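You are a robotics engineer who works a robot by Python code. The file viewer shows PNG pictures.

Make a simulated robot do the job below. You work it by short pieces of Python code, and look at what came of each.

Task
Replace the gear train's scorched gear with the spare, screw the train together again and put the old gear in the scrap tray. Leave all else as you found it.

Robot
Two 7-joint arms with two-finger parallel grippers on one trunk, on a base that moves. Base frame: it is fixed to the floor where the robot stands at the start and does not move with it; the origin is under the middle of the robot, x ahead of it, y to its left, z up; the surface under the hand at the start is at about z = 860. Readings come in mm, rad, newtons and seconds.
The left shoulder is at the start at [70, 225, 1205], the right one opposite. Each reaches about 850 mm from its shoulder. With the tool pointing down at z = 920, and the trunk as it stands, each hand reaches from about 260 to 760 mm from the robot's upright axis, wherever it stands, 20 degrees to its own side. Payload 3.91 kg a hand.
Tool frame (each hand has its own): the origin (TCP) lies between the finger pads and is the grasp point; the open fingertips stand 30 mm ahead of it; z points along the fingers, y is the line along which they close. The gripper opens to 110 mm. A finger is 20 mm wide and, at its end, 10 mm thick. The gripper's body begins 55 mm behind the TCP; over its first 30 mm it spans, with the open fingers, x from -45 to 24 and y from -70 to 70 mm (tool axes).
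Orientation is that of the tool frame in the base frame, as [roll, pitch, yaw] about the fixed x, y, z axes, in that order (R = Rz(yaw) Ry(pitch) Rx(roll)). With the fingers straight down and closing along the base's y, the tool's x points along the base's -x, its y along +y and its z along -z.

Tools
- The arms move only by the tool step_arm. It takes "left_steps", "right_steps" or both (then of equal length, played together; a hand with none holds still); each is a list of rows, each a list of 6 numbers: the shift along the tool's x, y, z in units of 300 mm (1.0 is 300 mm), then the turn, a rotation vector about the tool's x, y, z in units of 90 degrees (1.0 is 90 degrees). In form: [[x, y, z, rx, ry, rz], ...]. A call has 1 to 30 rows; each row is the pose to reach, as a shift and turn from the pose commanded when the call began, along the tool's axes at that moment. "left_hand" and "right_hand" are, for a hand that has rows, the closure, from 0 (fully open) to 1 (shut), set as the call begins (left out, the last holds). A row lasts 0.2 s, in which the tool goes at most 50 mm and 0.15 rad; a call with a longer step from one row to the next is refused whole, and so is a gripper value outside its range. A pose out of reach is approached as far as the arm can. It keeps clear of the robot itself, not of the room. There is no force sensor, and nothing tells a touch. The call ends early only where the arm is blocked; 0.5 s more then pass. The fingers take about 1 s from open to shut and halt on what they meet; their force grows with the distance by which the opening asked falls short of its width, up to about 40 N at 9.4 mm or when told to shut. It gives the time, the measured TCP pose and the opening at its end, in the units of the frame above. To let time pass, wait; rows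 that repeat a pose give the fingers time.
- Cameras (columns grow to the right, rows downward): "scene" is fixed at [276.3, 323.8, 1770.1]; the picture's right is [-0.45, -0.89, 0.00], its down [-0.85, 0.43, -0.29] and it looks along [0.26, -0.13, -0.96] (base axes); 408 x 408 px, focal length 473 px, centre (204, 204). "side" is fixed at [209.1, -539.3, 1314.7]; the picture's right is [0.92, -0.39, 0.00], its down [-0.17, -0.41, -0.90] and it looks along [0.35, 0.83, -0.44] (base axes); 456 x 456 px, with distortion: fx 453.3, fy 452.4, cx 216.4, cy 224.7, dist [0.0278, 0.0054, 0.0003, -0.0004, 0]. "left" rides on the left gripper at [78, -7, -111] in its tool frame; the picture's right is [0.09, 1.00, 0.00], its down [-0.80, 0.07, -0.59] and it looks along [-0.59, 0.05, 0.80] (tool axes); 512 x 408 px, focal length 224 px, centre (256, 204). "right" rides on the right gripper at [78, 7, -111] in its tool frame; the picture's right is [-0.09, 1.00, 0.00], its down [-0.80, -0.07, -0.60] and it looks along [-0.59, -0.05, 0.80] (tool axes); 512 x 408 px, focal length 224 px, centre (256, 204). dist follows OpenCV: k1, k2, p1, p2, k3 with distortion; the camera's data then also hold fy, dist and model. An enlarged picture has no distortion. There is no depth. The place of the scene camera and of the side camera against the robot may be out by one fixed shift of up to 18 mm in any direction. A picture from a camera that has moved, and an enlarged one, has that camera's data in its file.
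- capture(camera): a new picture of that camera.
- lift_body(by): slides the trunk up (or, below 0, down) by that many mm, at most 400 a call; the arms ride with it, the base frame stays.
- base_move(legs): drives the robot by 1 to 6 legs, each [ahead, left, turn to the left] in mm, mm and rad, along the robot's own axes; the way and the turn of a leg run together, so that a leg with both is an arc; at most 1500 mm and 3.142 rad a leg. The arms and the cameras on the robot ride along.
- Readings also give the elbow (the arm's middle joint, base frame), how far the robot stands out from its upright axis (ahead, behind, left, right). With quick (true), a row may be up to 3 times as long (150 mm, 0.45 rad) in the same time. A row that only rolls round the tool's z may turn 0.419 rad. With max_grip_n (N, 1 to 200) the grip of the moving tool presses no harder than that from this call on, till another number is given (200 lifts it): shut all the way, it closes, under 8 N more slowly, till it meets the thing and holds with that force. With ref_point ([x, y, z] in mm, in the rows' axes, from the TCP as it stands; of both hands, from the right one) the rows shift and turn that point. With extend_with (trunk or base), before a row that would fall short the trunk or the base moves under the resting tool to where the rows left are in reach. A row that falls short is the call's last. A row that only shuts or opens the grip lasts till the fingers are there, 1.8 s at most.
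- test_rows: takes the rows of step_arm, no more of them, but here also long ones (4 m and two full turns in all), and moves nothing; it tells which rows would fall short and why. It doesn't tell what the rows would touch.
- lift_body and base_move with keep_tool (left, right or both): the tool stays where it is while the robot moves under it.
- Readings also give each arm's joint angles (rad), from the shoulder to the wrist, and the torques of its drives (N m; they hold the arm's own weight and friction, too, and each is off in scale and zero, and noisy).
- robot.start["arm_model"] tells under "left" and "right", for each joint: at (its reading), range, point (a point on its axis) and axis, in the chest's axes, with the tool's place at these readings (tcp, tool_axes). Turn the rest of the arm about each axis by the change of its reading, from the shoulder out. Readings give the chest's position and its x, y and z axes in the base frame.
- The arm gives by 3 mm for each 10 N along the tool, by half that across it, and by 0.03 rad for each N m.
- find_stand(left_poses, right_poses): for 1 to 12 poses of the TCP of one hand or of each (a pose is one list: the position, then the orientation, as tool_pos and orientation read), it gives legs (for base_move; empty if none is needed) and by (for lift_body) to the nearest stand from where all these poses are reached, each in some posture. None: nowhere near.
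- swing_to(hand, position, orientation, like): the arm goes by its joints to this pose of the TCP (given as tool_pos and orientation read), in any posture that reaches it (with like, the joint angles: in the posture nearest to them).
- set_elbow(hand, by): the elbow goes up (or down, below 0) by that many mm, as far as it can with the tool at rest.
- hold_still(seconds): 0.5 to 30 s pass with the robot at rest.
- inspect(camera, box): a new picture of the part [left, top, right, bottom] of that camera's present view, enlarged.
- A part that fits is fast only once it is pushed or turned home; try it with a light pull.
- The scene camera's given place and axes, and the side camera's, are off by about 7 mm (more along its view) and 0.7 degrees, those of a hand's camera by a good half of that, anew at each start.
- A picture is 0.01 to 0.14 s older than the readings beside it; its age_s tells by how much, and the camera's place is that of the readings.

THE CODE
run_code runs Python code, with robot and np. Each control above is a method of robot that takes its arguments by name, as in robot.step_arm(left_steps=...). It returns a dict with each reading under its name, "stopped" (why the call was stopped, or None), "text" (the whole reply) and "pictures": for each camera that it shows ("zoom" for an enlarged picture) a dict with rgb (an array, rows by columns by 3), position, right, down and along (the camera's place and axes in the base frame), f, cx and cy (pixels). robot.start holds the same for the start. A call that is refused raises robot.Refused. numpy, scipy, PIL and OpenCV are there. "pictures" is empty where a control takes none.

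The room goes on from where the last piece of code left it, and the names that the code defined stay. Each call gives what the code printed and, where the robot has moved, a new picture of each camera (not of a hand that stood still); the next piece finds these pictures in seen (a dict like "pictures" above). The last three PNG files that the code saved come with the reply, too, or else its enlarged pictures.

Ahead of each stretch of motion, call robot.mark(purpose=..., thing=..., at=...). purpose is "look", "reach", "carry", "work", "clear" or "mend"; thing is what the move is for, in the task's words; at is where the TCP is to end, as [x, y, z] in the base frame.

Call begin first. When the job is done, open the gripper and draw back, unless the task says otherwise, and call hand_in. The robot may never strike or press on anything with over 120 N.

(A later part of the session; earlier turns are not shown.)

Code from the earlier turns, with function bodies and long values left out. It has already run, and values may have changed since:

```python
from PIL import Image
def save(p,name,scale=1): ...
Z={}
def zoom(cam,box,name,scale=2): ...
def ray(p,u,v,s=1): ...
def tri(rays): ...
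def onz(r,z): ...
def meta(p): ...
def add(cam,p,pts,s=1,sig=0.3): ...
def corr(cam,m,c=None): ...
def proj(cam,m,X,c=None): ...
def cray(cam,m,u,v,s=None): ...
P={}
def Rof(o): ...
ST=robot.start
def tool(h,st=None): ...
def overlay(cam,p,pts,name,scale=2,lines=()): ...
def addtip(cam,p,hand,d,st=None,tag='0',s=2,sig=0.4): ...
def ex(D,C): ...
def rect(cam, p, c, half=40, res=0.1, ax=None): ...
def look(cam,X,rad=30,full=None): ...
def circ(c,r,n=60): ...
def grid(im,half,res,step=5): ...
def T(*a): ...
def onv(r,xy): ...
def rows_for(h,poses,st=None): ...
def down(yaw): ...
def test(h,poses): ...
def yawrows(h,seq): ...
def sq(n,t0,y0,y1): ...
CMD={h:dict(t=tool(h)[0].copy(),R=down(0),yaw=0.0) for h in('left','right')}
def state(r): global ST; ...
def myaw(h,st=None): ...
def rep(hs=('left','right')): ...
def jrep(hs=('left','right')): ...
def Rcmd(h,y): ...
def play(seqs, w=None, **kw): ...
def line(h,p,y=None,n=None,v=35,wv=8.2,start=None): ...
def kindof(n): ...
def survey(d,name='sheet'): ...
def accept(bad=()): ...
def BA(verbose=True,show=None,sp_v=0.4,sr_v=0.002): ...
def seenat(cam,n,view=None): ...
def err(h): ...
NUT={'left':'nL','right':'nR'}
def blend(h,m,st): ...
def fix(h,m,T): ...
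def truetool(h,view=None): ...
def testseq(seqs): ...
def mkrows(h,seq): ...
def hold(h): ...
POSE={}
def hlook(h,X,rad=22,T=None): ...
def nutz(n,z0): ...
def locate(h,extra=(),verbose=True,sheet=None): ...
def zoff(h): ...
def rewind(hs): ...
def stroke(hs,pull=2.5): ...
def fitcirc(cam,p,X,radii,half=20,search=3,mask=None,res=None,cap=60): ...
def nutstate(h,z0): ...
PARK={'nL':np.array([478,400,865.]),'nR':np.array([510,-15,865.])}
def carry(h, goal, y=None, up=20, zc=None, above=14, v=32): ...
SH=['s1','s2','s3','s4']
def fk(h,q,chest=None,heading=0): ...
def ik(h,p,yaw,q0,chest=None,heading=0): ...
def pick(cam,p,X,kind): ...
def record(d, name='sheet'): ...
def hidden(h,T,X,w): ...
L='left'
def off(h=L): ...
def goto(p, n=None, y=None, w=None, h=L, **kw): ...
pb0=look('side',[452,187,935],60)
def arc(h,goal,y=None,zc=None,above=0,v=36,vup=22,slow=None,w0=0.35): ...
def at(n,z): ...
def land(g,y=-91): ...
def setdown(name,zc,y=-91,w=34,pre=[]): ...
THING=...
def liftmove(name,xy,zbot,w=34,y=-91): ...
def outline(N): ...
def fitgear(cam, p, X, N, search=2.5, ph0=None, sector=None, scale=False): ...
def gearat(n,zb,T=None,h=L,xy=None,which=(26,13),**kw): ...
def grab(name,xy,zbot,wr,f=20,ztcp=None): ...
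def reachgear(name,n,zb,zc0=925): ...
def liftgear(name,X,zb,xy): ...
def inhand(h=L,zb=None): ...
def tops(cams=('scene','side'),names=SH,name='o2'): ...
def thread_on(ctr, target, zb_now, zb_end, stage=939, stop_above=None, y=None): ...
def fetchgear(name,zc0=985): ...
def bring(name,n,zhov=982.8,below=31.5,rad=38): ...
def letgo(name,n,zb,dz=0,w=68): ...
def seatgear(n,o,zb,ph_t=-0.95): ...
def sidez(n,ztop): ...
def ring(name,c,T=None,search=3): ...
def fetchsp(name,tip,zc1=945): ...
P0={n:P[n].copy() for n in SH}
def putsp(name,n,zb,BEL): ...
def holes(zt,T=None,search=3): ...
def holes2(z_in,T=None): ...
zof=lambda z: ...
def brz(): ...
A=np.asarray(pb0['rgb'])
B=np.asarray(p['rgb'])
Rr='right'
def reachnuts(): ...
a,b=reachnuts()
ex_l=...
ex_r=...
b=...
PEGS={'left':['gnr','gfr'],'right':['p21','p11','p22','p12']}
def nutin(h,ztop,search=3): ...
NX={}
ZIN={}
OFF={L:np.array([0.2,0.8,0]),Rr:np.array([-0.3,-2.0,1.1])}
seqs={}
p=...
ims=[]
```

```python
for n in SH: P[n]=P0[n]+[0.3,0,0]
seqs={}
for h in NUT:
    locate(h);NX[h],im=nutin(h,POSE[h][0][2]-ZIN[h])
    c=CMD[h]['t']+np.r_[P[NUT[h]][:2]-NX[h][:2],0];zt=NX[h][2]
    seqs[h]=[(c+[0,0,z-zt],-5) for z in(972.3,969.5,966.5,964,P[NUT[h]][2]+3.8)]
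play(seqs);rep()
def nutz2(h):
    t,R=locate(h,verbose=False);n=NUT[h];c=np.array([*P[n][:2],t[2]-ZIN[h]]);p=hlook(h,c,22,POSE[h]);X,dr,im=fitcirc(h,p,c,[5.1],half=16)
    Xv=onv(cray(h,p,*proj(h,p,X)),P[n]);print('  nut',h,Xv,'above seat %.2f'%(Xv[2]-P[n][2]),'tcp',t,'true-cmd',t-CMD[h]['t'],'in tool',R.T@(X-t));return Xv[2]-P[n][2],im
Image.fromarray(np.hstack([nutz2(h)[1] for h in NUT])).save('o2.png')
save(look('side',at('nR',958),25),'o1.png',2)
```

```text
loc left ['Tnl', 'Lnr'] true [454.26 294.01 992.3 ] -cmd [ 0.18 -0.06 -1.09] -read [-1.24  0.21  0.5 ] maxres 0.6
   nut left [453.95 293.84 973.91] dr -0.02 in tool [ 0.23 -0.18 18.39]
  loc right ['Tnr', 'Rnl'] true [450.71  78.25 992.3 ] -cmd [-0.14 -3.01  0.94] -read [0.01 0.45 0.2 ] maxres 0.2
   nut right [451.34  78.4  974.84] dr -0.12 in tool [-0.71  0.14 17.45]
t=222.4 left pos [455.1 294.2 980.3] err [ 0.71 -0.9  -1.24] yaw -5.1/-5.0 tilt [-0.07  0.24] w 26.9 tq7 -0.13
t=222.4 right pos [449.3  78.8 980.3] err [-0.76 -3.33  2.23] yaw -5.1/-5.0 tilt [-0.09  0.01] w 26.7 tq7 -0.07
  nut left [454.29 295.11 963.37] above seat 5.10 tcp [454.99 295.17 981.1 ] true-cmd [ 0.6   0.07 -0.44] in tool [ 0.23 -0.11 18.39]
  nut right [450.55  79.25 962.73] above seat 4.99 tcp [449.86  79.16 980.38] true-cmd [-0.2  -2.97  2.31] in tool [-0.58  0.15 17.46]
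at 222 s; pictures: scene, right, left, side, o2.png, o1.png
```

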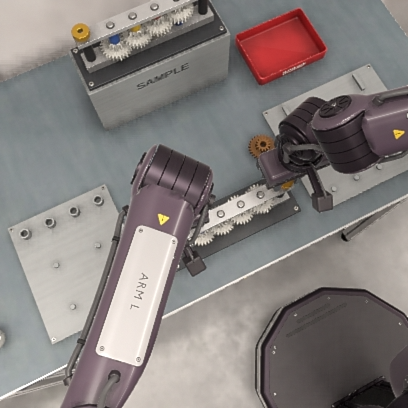

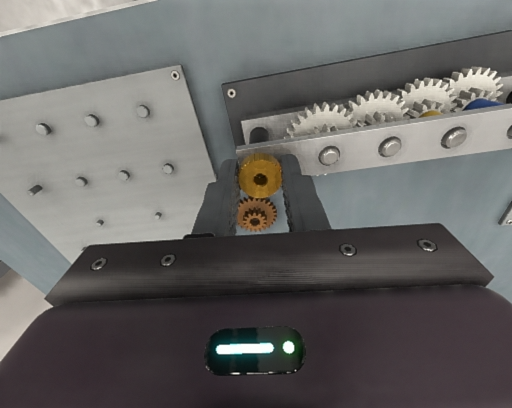

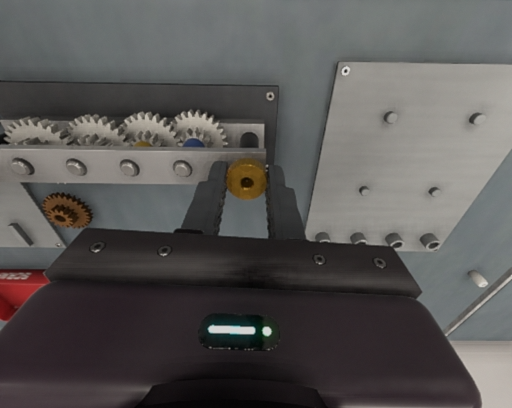

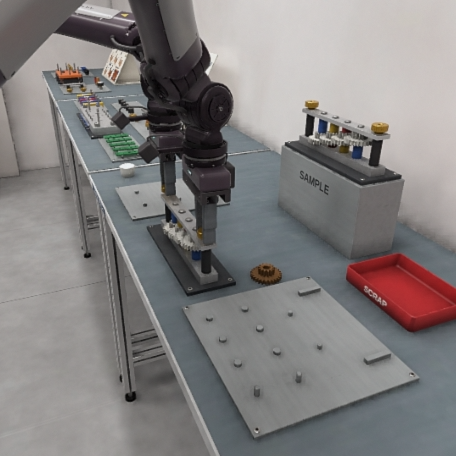

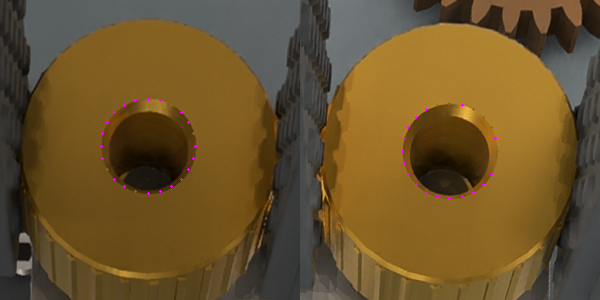

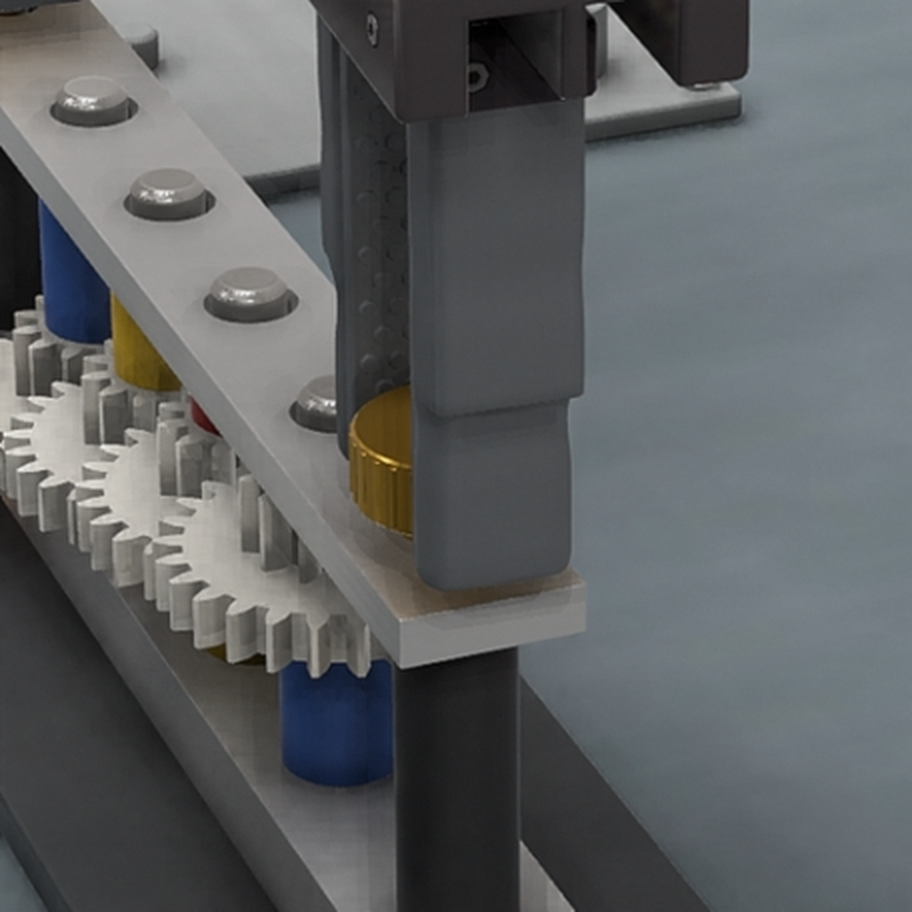

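```python
robot.mark(purpose='work',thing='the two thumb nuts (screw down)',at=[454.3,294.9,976])
DOWN={h:0. for h in NUT}
BASE={L:CMD[L]['t']+[-0.2,-0.2,0.9],Rr:CMD[Rr]['t']+[0.3,0,1.3]}   # command at which the hand neither pushes nor pulls, at 0 turns
def zfeed(h): return np.array([0,0,-DOWN[h]/360*1.25])
def tighten(hs,y1=-290,push=1.5,close=True,n=None):
    seqs={}
    for h in hs:
        d=CMD[h]['yaw']-y1;DOWN[h]+=d
        seqs[h]=(hold(h) if close else [])+line(h,BASE[h]+zfeed(h)-[0,0,push],y1,n=n or int(np.ceil(abs(d)/23.8)))
    play(seqs,w={h:0 for h in hs} if close else None);rep(hs)
    o={};ims=[]
    for h in hs: o[h],im=nutz2(h);ims.append(im);print('     turned',DOWN[h],'expected %.2f'%(5-DOWN[h]/360*1.25))
    Image.fromarray(np.hstack(ims)).save('o2.png');return o
def back(hs,y=-5):
    play({h:hold(h)+line(h,BASE[h]+zfeed(h),y,n=int(np.ceil(abs(CMD[h]['yaw']-y)/23.8))) for h in hs},w={h:37 for h in hs});rep(hs)
o=tighten(NUT,close=False,push=2);jrep()
save(look('side',at('nR',958),25),'o1.png',2)
```

```text
t=225.2 left pos [454.6 295.4 980.7] err [0.41 0.5  1.25] yaw -289.9/-290.0 tilt [ 0.04 -0.23] w 26.9 tq7 -0.17
t=225.2 right pos [450.4  78.7 980.8] err [ 0.04 -3.43  4.42] yaw -289.9/-290.0 tilt [-0.2   0.11] w 26.7 tq7 -0.01
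  nut left [454.19 294.9  962.64] above seat 4.37 tcp [454.16 295.47 980.46] true-cmd [-0.03  0.57  1.01] in tool [ 0.22 -0.17 18.39]
     turned 285.0 expected 4.01
  nut right [450.59  79.25 961.9 ] above seat 4.15 tcp [450.51  78.75 979.35] true-cmd [ 0.15 -3.38  2.97] in tool [-0.57  0.07 17.46]
     turned 285.0 expected 4.01
left q [ 2.33  0.91 -2.42  1.93 -1.22  0.33 -2.6 ] elbow [222.9, 454.2, 1327.4] chest [5.7, 1.8, 1206.3]
right q [ 1.97 -0.06 -1.92  1.47 -1.24  0.43  1.88] elbow [346.5, -186.7, 1315.1] chest [5.7, 1.8, 1206.3]
at 225 s; pictures: scene, right, left, side, o2.png, o1.png
```

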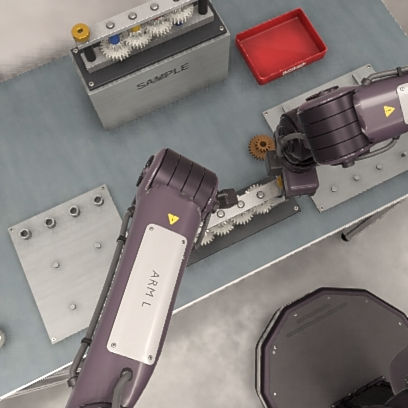

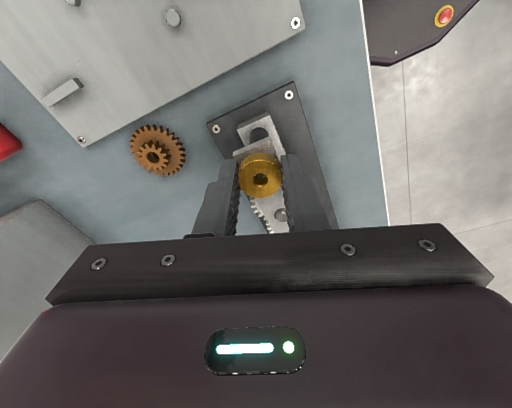

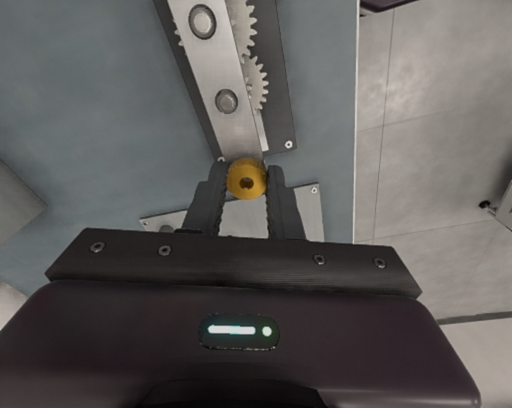

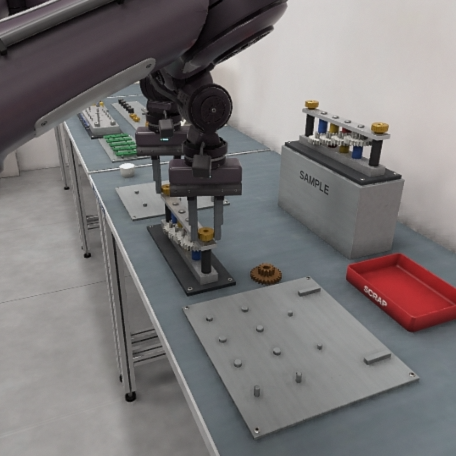

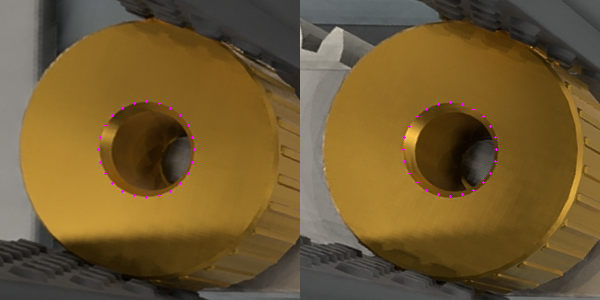

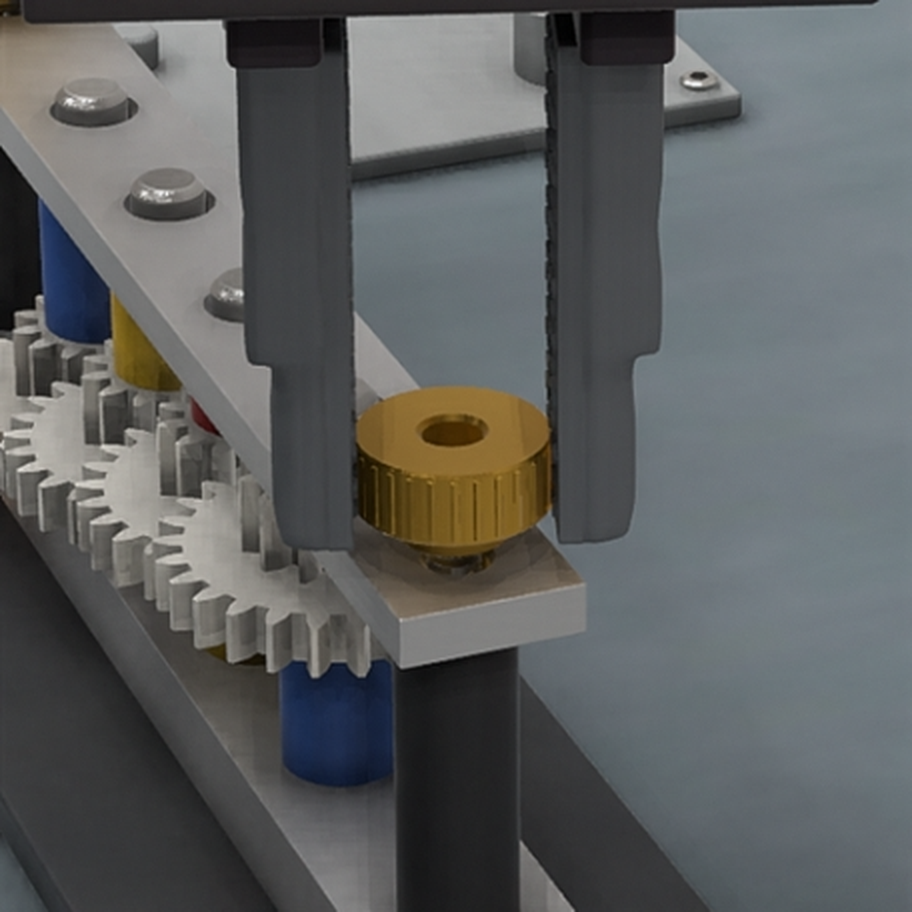

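```python
BASE[Rr]=BASE[Rr]+[0,0.2,0.3]
for k in range(3):
    back(NUT);o=tighten(NUT,push=0.8)
    if ST['stopped'] or any(abs(o[h]-(5.15-DOWN[h]/360*1.25))>0.8 or abs(myaw(h)[0]-CMD[h]['yaw'])>1 for h in NUT): print('check');break
save(look('side',at('nR',958),25),'o1.png',2)
```

```text
t=228.7 left pos [454.1 295.6 981.8] err [-0.09  0.7   0.35] yaw -4.8/-5.0 tilt [-0.09  0.01] w 36.8 tq7 -0.06
t=228.7 right pos [449.8  80.  981.6] err [-0.56 -2.33  2.92] yaw -4.8/-5.0 tilt [-0.21 -0.04] w 36.9 tq7 -0.09
t=232.2 left pos [454.6 294.  979.4] err [ 0.41 -0.9  -0.26] yaw -290.4/-290.0 tilt [-0.23 -0.13] w 26.9 tq7 -0.14
t=232.2 right pos [449.6  78.2 980.2] err [-0.76 -4.13  3.31] yaw -290.2/-290.0 tilt [-0.21 -0.08] w 26.9 tq7 -0.01
  nut left [454.42 294.82 961.27] above seat 3.00 tcp [453.98 294.22 980.59] true-cmd [-0.21 -0.68  0.93] in tool [-0.2  -0.16 18.39]
     turned 570.0 expected 3.02
  nut right [450.46  79.31 960.77] above seat 3.02 tcp [450.39  78.53 979.26] true-cmd [ 0.03 -3.8   2.37] in tool [-0.2   0.28 17.46]
     turned 570.0 expected 3.02
t=235.7 left pos [453.4 296.1 980.1] err [-0.79  1.2  -0.36] yaw -4.6/-5.0 tilt [-0.14  0.07] w 37.0 tq7 -0.02
t=235.7 right pos [447.4  80.4 979. ] err [-2.96 -1.93  1.31] yaw -5.0/-5.0 tilt [-0.15 -0.04] w 36.9 tq7 -0.1
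t=239.1 left pos [454.5 293.9 979.3] err [ 0.31 -1.    0.63] yaw -290.2/-290.0 tilt [-0.17  0.03] w 26.9 tq7 -0.11
t=239.1 right pos [449.4  77.7 977.5] err [-0.96 -4.63  1.6 ] yaw -289.8/-290.0 tilt [-0.26  0.13] w 26.4 tq7 -0.01
  nut left [454.59 294.76 960.41] above seat 2.14 tcp [453.9  293.56 979.33] true-cmd [-0.29 -1.34  0.65] in tool [-1.09 -0.22 18.38]
     turned 855.0 expected 2.03
  nut right [450.34  79.36 959.48] above seat 1.73 tcp [450.24  78.43 977.93] true-cmd [-0.12 -3.9   2.03] in tool [-0.43  0.28 17.46]
     turned 855.0 expected 2.03
t=243.0 left pos [455.  294.7 980.4] err [ 0.81 -0.2   0.93] yaw -5.0/-5.0 tilt [-0.26  0.08] w 36.8 tq7 -0.1
t=243.0 right pos [449.8  79.  977.6] err [-0.56 -3.33  0.9 ] yaw -5.0/-5.0 tilt [-0.16 -0.1 ] w 37.4 tq7 -0.09
t=246.5 left pos [454.2 294.5 979. ] err [ 0.01 -0.4   1.32] yaw -290.2/-290.0 tilt [-0.01 -0.03] w 26.5 tq7 -0.07
t=246.5 right pos [449.1  78.6 977.2] err [-1.26 -3.73  2.29] yaw -290.1/-290.0 tilt [-0.17  0.03] w 25.9 tq7 -0.07
  nut left [454.38 294.83 959.34] above seat 1.07 tcp [454.14 294.74 979.03] true-cmd [-0.05 -0.16  1.35] in tool [ 0.62 -0.19 18.39]
     turned 1140.0 expected 1.04
  nut right [450.41  79.33 958.8 ] above seat 1.05 tcp [450.24  78.42 976.7 ] true-cmd [-0.12 -3.91  1.79] in tool [-0.73  0.18 17.45]
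     turned 1140.0 expected 1.04
at 247 s; pictures: scene, side, o2.png, o1.png
```

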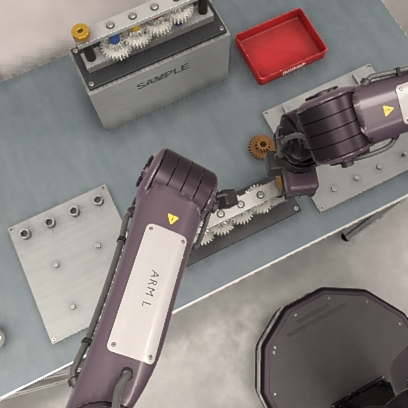

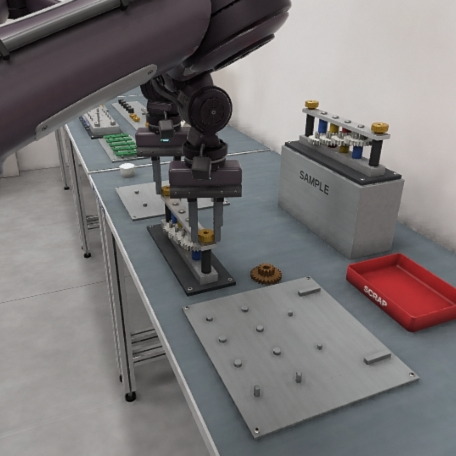

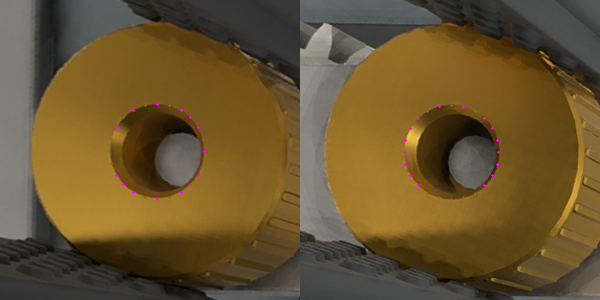

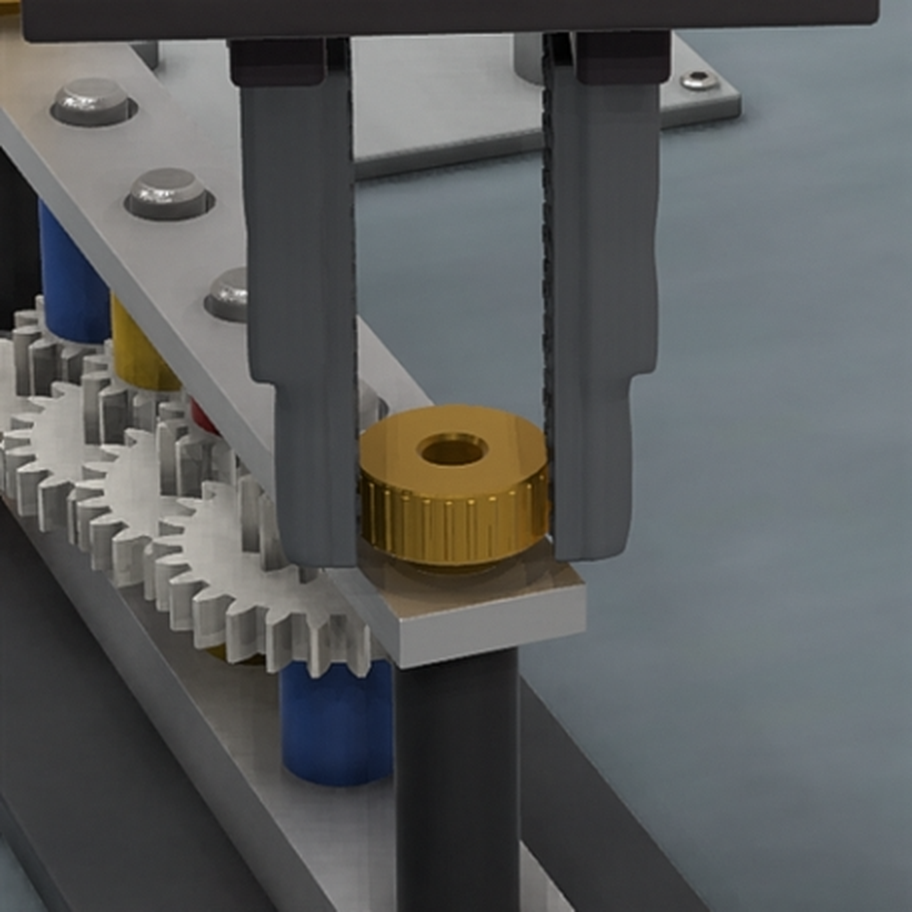

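```python
back(NUT);o=tighten(NUT,y1=-255,push=0.5)
def tq(h): return ST[h+'_joint torques'][6]
def nudge(hs,d=12,n=2):
    for h in hs: DOWN[h]+=d
    play({h:line(h,BASE[h]+zfeed(h)-[0,0,0.3],CMD[h]['yaw']-d,n=n) for h in hs})
    print({h:(DOWN[h],'lag %.1f'%(myaw(h)[0]-CMD[h]['yaw']),'tq',tq(h),'w',ST[h+'_grip_width']) for h in hs},ST['stopped'])
if all(abs(myaw(h)[0]-CMD[h]['yaw'])<0.6 for h in NUT): nudge(NUT,38,3)
ims=[nutz2(h)[1] for h in NUT];Image.fromarray(np.hstack(ims)).save('o2.png')
save(look('side',at('nR',958),25),'o1.png',2)
```

```text
t=250.1 left pos [454.1 295.1 979.1] err [-0.09  0.2   0.62] yaw -5.0/-5.0 tilt [-0.2   0.08] w 36.6 tq7 -0.06
t=250.1 right pos [449.3  80.9 978.7] err [-1.06 -1.43  2.99] yaw -4.9/-5.0 tilt [-0.1  -0.11] w 37.0 tq7 -0.03
t=253.6 left pos [454.9 294.6 977. ] err [ 0.71 -0.3  -0.12] yaw -255.3/-255.0 tilt [-0.2  -0.15] w 26.0 tq7 -0.14
t=253.6 right pos [450.1  78.4 976.8] err [-0.26 -3.93  2.46] yaw -255.3/-255.0 tilt [ 0.06 -0.02] w 25.8 tq7 0.02
  nut left [454.3  294.88 958.3 ] above seat 0.03 tcp [454.08 294.9  977.13] true-cmd [-0.11  0.    0.01] in tool [ 0.27 -0.18 18.39]
     turned 1390.0 expected 0.17
  nut right [450.38  79.23 958.47] above seat 0.72 tcp [450.59  79.01 976.31] true-cmd [ 0.23 -3.32  1.96] in tool [-0.02  0.19 17.46]
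     turned 1390.0 expected 0.17
{'left': (1428.0, 'lag -0.1', 'tq', -0.11, 'w', 25.9), 'right': (1428.0, 'lag -0.1', 'tq', 0.03, 'w', 25.8)} None
  nut left [454.23 294.89 958.55] above seat 0.28 tcp [454.17 295.   977.11] true-cmd [-0.02  0.1  -0.08] in tool [ 0.15 -0.11 18.39]
  nut right [450.5   79.29 957.62] above seat -0.13 tcp [450.45  78.98 976.  ] true-cmd [ 0.09 -3.35  1.59] in tool [ 0.26  0.13 17.46]
at 255 s; pictures: scene, side, o2.png, o1.png
```

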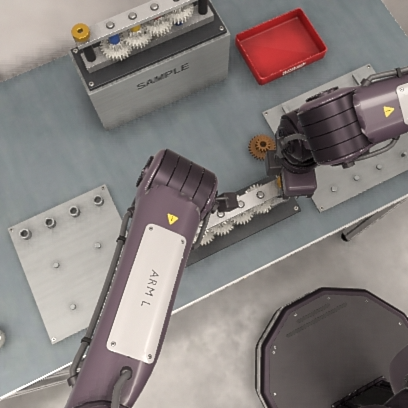

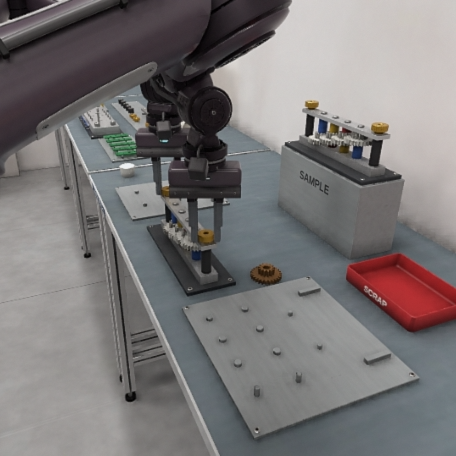

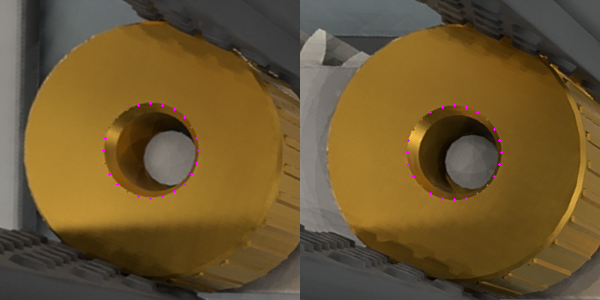

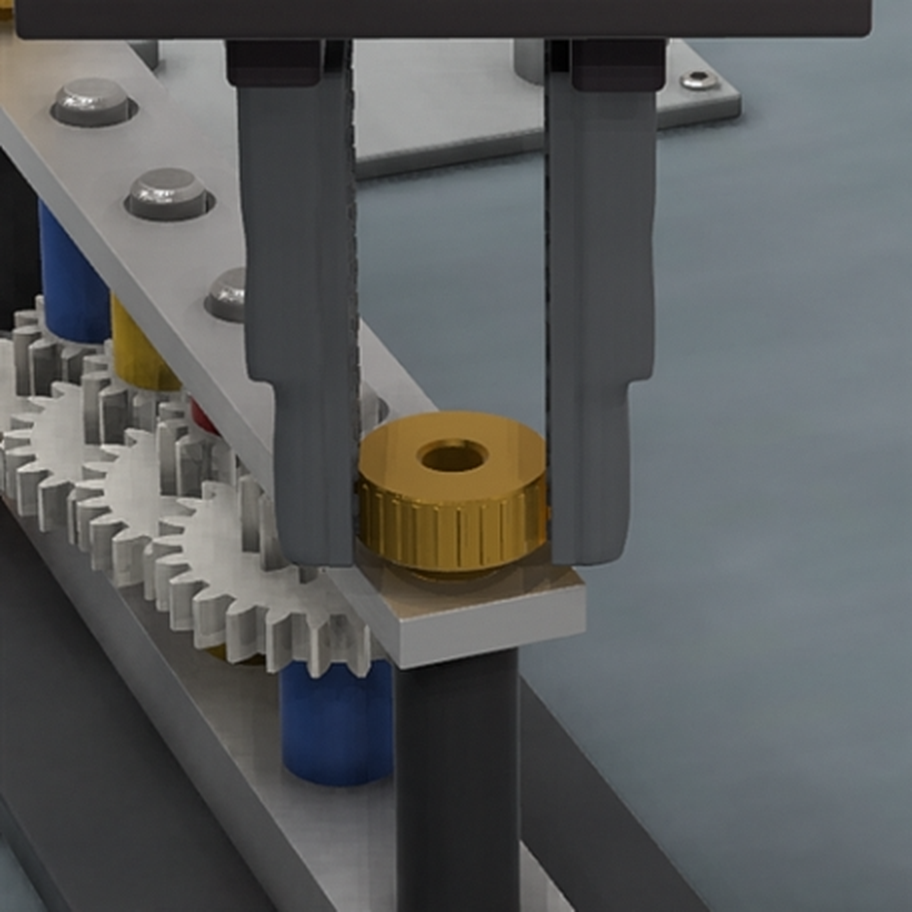

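```python
back(NUT,y=-175)
play({h:hold(h) for h in NUT},w={L:0,Rr:0});rep()
SG={L:-1,Rr:1};TQ0={L:-0.08,Rr:-0.07}
act=[L,Rr]
while act and min(CMD[h]['yaw'] for h in act)>-280:
    nudge(act,12,2)
    act=[h for h in act if SG[h]*(tq(h)-TQ0[h])<0.3 and myaw(h)[0]-CMD[h]['yaw']<0.8]
    if ST['stopped']: break
rep()
ims=[nutz2(h)[1] for h in NUT];Image.fromarray(np.hstack(ims)).save('o2.png')
save(look('side',at('nR',958),25),'o1.png',2)
```

```text
t=256.9 left pos [455.  294.9 977.2] err [ 0.81 -0.   -0.28] yaw -175.0/-175.0 tilt [-0.23  0.21] w 37.1 tq7 -0.07
t=256.9 right pos [451.1  79.8 977.4] err [ 0.74 -2.53  2.69] yaw -175.0/-175.0 tilt [-0.02 -0.12] w 36.7 tq7 -0.03
t=257.6 left pos [454.4 294.5 977.3] err [ 0.21 -0.4  -0.18] yaw -175.0/-175.0 tilt [-0.35  0.31] w 26.7 tq7 -0.06
t=257.6 right pos [450.1  78.8 976.2] err [-0.26 -3.53  1.49] yaw -175.0/-175.0 tilt [-0.09 -0.01] w 26.4 tq7 -0.06
{'left': (1440.0, 'lag 0.2', 'tq', -0.2, 'w', 26.7), 'right': (1440.0, 'lag 0.1', 'tq', 0.04, 'w', 26.4)} None
{'left': (1452.0, 'lag 0.1', 'tq', -0.22, 'w', 26.7), 'right': (1452.0, 'lag 0.1', 'tq', 0.09, 'w', 26.4)} None
{'left': (1464.0, 'lag 0.1', 'tq', -0.27, 'w', 26.7), 'right': (1464.0, 'lag 0.1', 'tq', 0.03, 'w', 26.1)} None
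{'left': (1476.0, 'lag 0.0', 'tq', -0.18, 'w', 26.4), 'right': (1476.0, 'lag 0.3', 'tq', 0.09, 'w', 25.9)} None
{'left': (1488.0, 'lag 0.2', 'tq', -0.24, 'w', 25.8), 'right': (1488.0, 'lag 0.2', 'tq', 0.14, 'w', 25.9)} None
{'left': (1500.0, 'lag 0.3', 'tq', -0.33, 'w', 25.7), 'right': (1500.0, 'lag 0.4', 'tq', 0.17, 'w', 25.8)} None
{'left': (1512.0, 'lag 0.6', 'tq', -0.33, 'w', 25.7), 'right': (1512.0, 'lag 0.6', 'tq', 0.2, 'w', 25.8)} None
{'left': (1524.0, 'lag 0.4', 'tq', -0.38, 'w', 25.7), 'right': (1524.0, 'lag 0.5', 'tq', 0.23, 'w', 25.8)} None
t=263.5 left pos [455.4 295.6 977. ] err [1.21 0.7  0.15] yaw -270.6/-271.0 tilt [0.06 0.21] w 25.7 tq7 -0.38
t=263.5 right pos [449.8  80.3 976.5] err [-0.56 -2.03  2.42] yaw -270.5/-271.0 tilt [-0.06 -0.09] w 25.8 tq7 0.23
  nut left [454.52 294.87 958.2 ] above seat -0.07 tcp [454.35 295.33 977.01] true-cmd [0.16 0.43 0.16] in tool [ 0.73 -0.27 18.39]
  nut right [450.48  79.27 957.48] above seat -0.27 tcp [450.56  80.   975.74] true-cmd [ 0.2  -2.33  1.66] in tool [ 1.18  0.12 17.46]
at 263 s; pictures: scene, right, left, side, o2.png, o1.png
```

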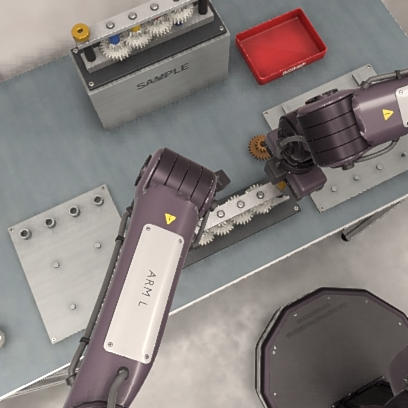

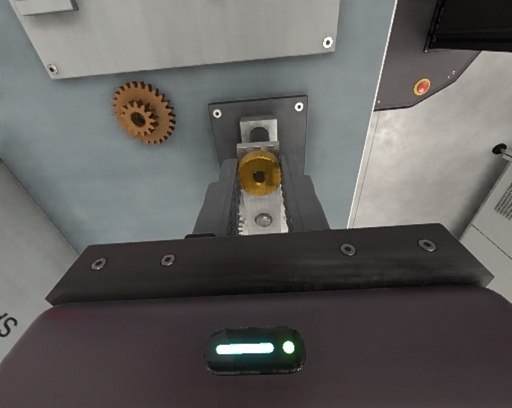

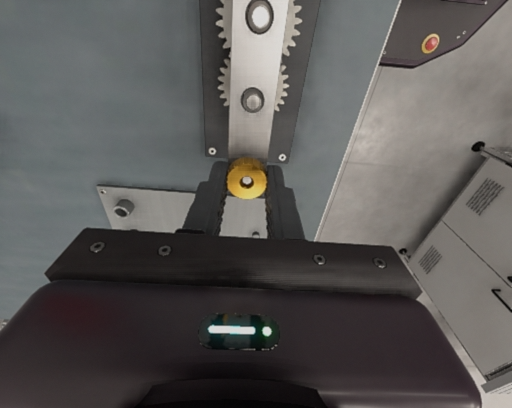

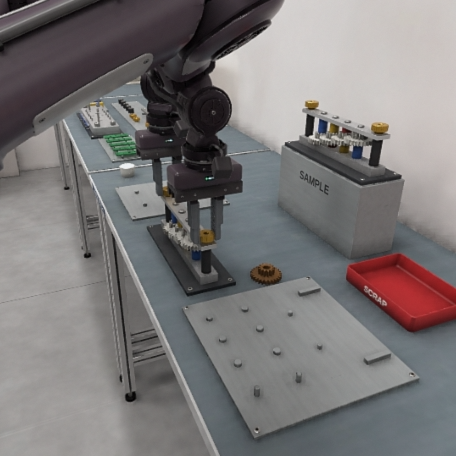

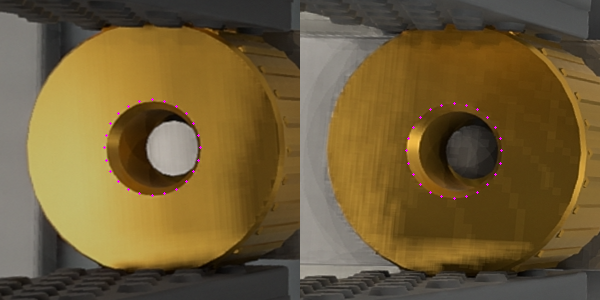

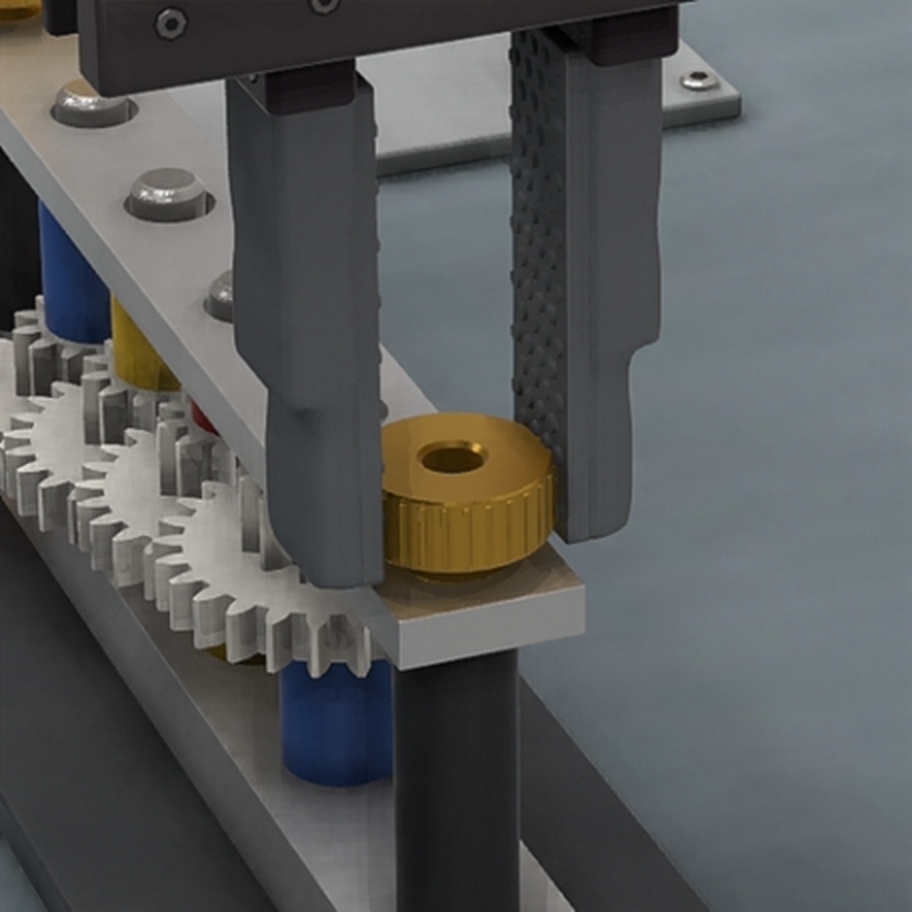

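```python
pt=look('scene',[737,-86,880],110);save(pt,'o1.png',2)
pg=look('scene',[556,55,868],36);X,ph,im,q=fitgear('scene',pg,np.array([556,55,868.]),26);print('old gear',X,ph);G1=X
for yy in(-271,-330,-360):
  for dx in(0,50,70,90):
    print(yy,dx,testseq({Rr:[(np.array([450,80,1000.]),-271),(np.array([556,55,950.]),-271),(np.array([556,55,892.]),-271),(np.array([556-dx,55,945.]),-271),(np.array([(737 if yy==-271 else 725)-dx,-86,945.]),yy),(np.array([(737 if yy==-271 else 725)-dx,-86,893.]),yy)]})[:140])
print(ST['stands out'])
```

```text
old gear [556.18  55.6  868.  ] -1.5645479573456917
-271 0 right hand would fall short: row 5, 6 (row 5: joint 3 at its end (1 is at the shoulder); short by 112.0 mm and 0.0 rad; no clear posture rea
-271 50 right hand would fall short: row 5, 6 (row 5: joint 3 at its end (1 is at the shoulder); short by 31.0 mm and 0.0 rad; another posture of th
-271 70 right hand would fall short: row 6 (row 6: joint 3 at its end (1 is at the shoulder); short by 9.0 mm and 0.0 rad; another posture of the ar
-271 90 every row is in reach
-330 0 right hand would fall short: row 5, 6 (row 5: joint 3 at its end (1 is at the shoulder); short by 96.0 mm and 0.436 rad; no clear posture re
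-330 50 right hand would fall short: row 5, 6 (row 5: joint 3 at its end (1 is at the shoulder); short by 15.0 mm and 0.07 rad; another posture of t
-330 70 every row is in reach
-330 90 every row is in reach
-360 0 right hand would fall short: row 5, 6 (row 5: joint 3 at its end (1 is at the shoulder); short by 95.0 mm and 0.646 rad; no clear posture re
-360 50 right hand would fall short: row 5, 6 (row 5: joint 3 at its end (1 is at the shoulder); short by 13.0 mm and 0.087 rad; another posture of 
-360 70 every row is in reach
-360 90 every row is in reach
[511.0, 265.0, 540.0, 282.0]
at 263 s; pictures: scene, side, o1.png
```

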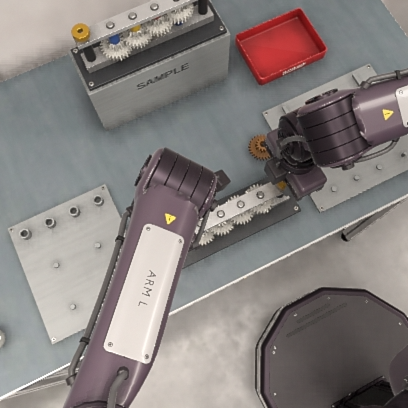

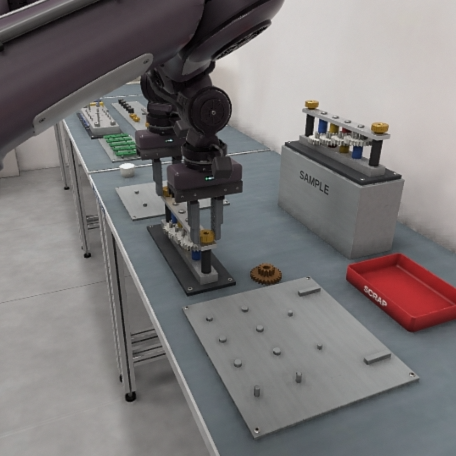

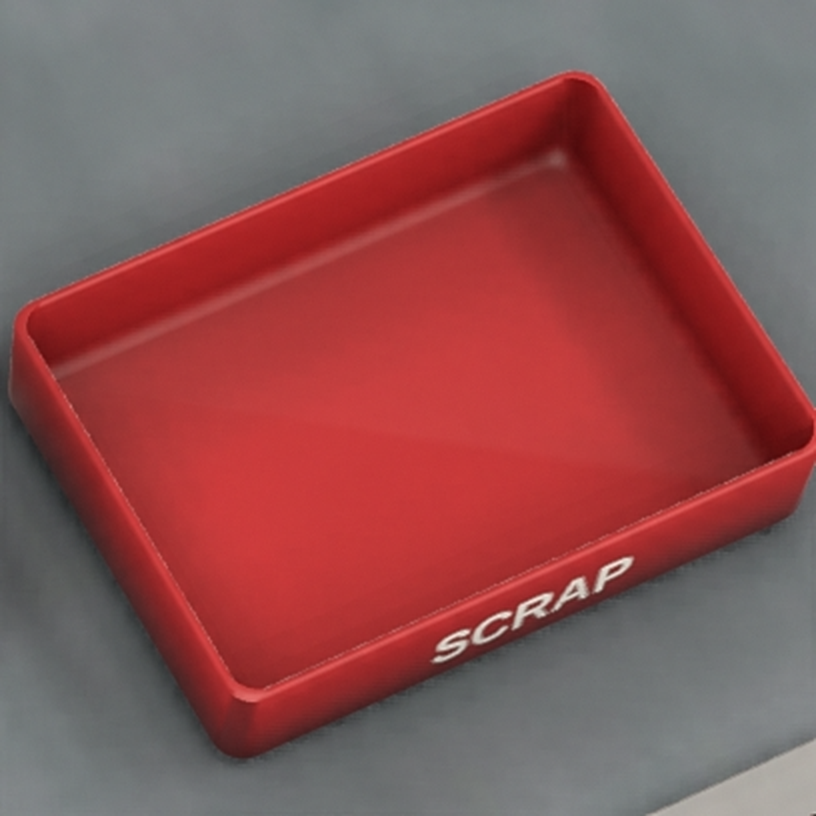

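```python
sc_=robot.capture(camera='scene')['pictures']['scene'];sd_=robot.capture(camera='side')['pictures']['side']
print('leg foot',onz(cray('scene',sc_,346,238,1),0),'table edge',onz(cray('scene',sc_,200,299,1),860),onz(cray('scene',sc_,350,226,1),860),'base rim',onz(cray('scene',sc_,300,292,1),150))
for nm,uv in(('nl',(243,695)),('fl',(20,315)),('fr',(582,76)),('nr',(815,440))): print('tray',nm,onz(cray('scene',pt,*uv,2),888))
print('tray floor far edge',onz(cray('scene',pt,300,270,2),863),'rim far edge',onz(cray('scene',pt,300,190,2),888))
robot.mark(purpose='clear',thing='the two thumb nuts',at=[430,340,1060])
play({h:hold(h) for h in NUT},w={L:44,Rr:44});rep()
robot.mark(purpose='reach',thing=THING['g1'],at=[556.2,55.6,891.5])
yg=-271.5;g=np.array([G1[0],G1[1],891.6])-[-0.6,-2.6,1.4]
b=arc(Rr,g,y=yg,zc=(1002,950),above=18,vup=28,v=30)+[(g+[0,0,7],yg),(g,yg)]
a=[(CMD[L]['t']+[0,0,26],CMD[L]['yaw'])];a+=line(L,[420,340,1060],n=5,start=a[0])
print(np.array([[*p,y] for p,y in b]))
tx=testseq({L:a+[a[-1]]*(len(b)-len(a)),Rr:b});print(tx);assert tx.startswith('every')
play({L:a,Rr:b},w={Rr:70});rep();locate(Rr)
o,im=gearat('g1',860,h=Rr,xy=POSE[Rr][0][:2],which=(26,),ph0=-1.5);Image.fromarray(im).save('o2.png')
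save(look('side',[452,187,925],95),'o1.png',2)
```

```text
leg foot [ 363.54 -308.71    0.  ] table edge [344.34 303.9  860.  ] [335.32 -16.28 860.  ] base rim [269.57 -20.73 150.  ]
tray nl [682.51  -9.93 888.  ]
tray fl [796.3  -12.55 888.  ]
tray fr [ 792.66 -165.29  888.  ]
tray nr [ 679.67 -162.49  888.  ]
tray floor far edge [791.01 -89.52 863.  ] rim far edge [795.96 -88.8  888.  ]
t=264.6 left pos [455.7 295.4 976.9] err [1.51 0.5  0.05] yaw -271.2/-271.0 tilt [-0.11  0.38] w 43.7 tq7 -0.13
t=264.6 right pos [450.3  79.6 974.8] err [-0.06 -2.73  0.72] yaw -271.2/-271.0 tilt [-0.17  0.04] w 44.1 tq7 -0.05
[[ 450.36   82.33  999.23 -271.  ]
 [ 466.22   78.73 1010.95 -271.07]
 [ 492.38   72.8  1009.42 -271.16]
 [ 517.49   67.11 1001.67 -271.26]
 [ 539.71   62.07  987.5  -271.35]
 [ 553.49   58.95  967.83 -271.44]
 [ 556.75   58.21  950.91 -271.5 ]
 [ 556.78   58.2   929.76 -271.5 ]
 [ 556.78   58.2   908.2  -271.5 ]
 [ 556.78   58.2   897.2  -271.5 ]
 [ 556.78   58.2   890.2  -271.5 ]]
every row is in reach
t=267.2 left pos [ 420.9  340.6 1058.3] err [ 0.9  0.6 -1.7] yaw -271.0/-271.0 tilt [-0.11  0.32] w 43.7 tq7 -0.06
t=267.2 right pos [556.9  56.7 891. ] err [ 0.12 -1.5   0.8 ] yaw -271.5/-271.5 tilt [-0.17  0.04] w 69.6 tq7 -0.03
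  loc right ['Tnr', 'Tfr', 'Rfl'] true [557.58  56.63 891.48] -cmd [ 0.81 -1.58  1.28] -read [ 0.68 -0.07  0.48] maxres 0.2
   gear g1 N26 [556.25  54.98 868.  ] phase -1.54 q 5.45
at 267 s; pictures: scene, right, left, side, o2.png, o1.png
```

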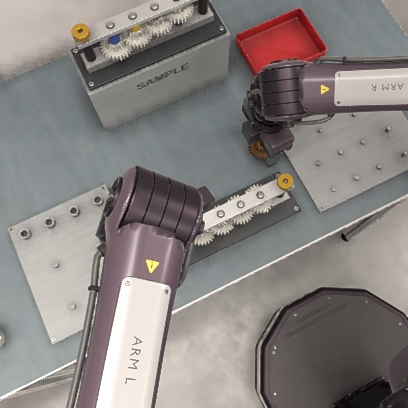

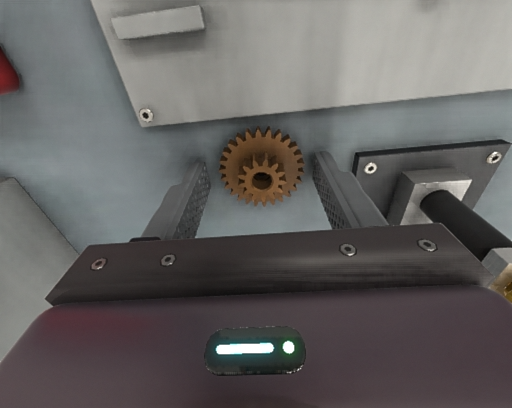

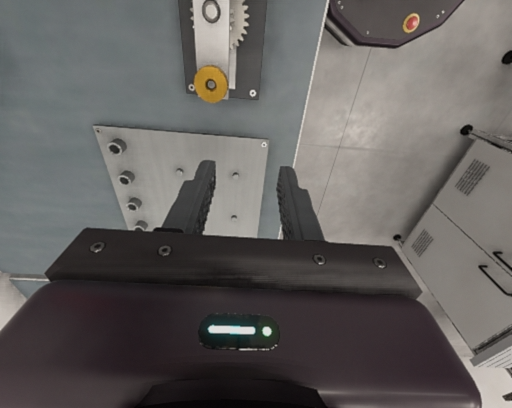

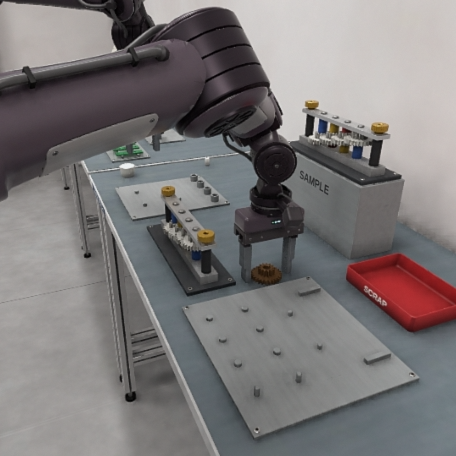

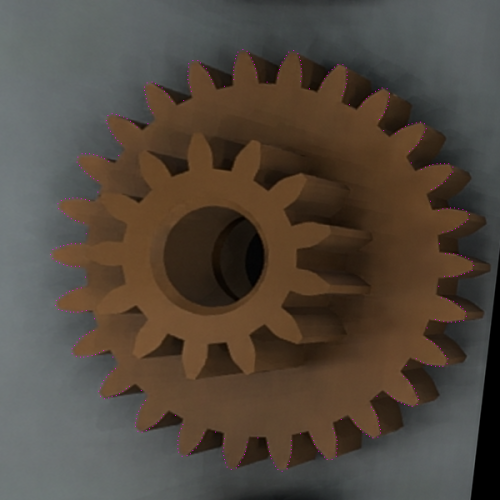

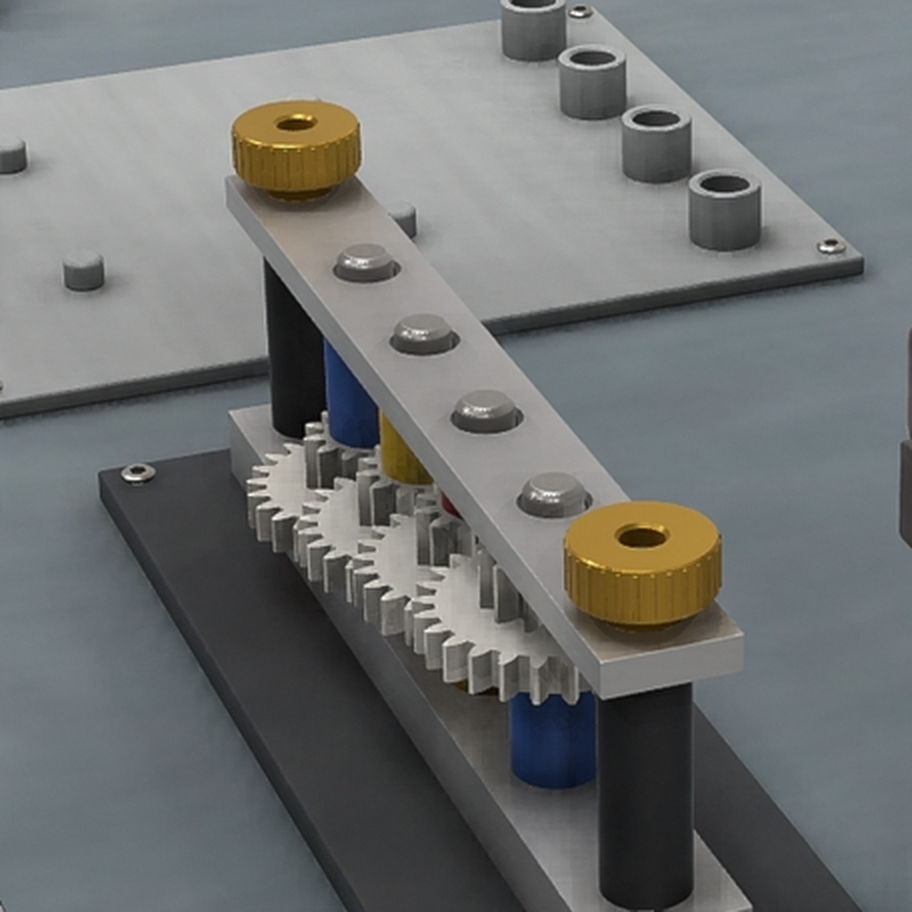

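```python
pa=robot.inspect(camera='side',box=[150,185,226,261])['pictures']['zoom']
Image.fromarray(np.hstack([Z['a']['rgb'],pa['rgb']]).astype(np.uint8)).resize((1824,912),Image.LANCZOS).save('o1.png')
for n in('nL','nR'):
    zz=[]
    for p in(Z['a'],pa):
        X,dr,im=fitcirc('side',p,P[n],[5.1,13.6],half=18,search=2);zz.append(onv(cray('side',p,*proj('side',p,X)),P[n])[2])
    print(n,'top at start / now',np.array(zz))
assert True
X=o[26][0]
play({Rr:[(CMD[Rr]['t']+np.r_[X[:2]-POSE[Rr][0][:2],0],yg)]},w={Rr:0},max_grip_n=20);rep([Rr]);locate(Rr)
assert 52<ST['right_grip_width']<58
BELG=POSE[Rr][0][2]-859.6
robot.mark(purpose='carry',thing=THING['g1']+' (into the scrap tray)',at=[728,-86,895])
s=arc(Rr,[648,-84,940],y=-345,zc=(915,940),above=0,vup=22,v=30);print(np.array([[*p,y] for p,y in s]))
tx=testseq({Rr:s+[(np.array([648,-84,894.]),-345)]});print(tx);assert tx.startswith('every')
play({Rr:s});rep([Rr])
```

```text
nL top at start / now [957.99 957.9 ]
nR top at start / now [958.05 957.91]
t=268.6 right pos [554.7  53.2 892.4] err [-0.75 -3.36  2.2 ] yaw -271.5/-271.5 tilt [-0.06  0.04] w 54.9 tq7 -0.09
  loc right ['Tnr', 'Tfr', 'Rfl'] true [555.55  54.09 892.41] -cmd [ 0.1  -2.47  2.21] -read [0.85 0.89 0.01] maxres 0.2
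[[ 555.45   56.56  910.78 -271.5 ]
 [ 557.45   53.51  923.6  -275.35]
 [ 564.64   42.6   932.58 -281.78]
 [ 573.97   28.43  938.85 -289.08]
 [ 583.64   13.75  943.16 -296.37]
 [ 593.45   -1.15  946.26 -303.67]
 [ 603.33  -16.16  948.41 -310.97]
 [ 613.26  -31.24  949.74 -318.27]
 [ 623.21  -46.36  950.19 -325.56]
 [ 633.16  -61.47  949.51 -332.86]
 [ 642.58  -75.76  946.89 -339.85]
 [ 648.    -84.    940.   -345.  ]]
every row is in reach
t=272.0 right pos [648.  -85.9 941.7] err [ 0.  -1.9  1.7] yaw -345.2/-345.0 tilt [0.   0.12] w 54.9 tq7 -0.05
at 272 s; pictures: scene, right, side, o1.png
```

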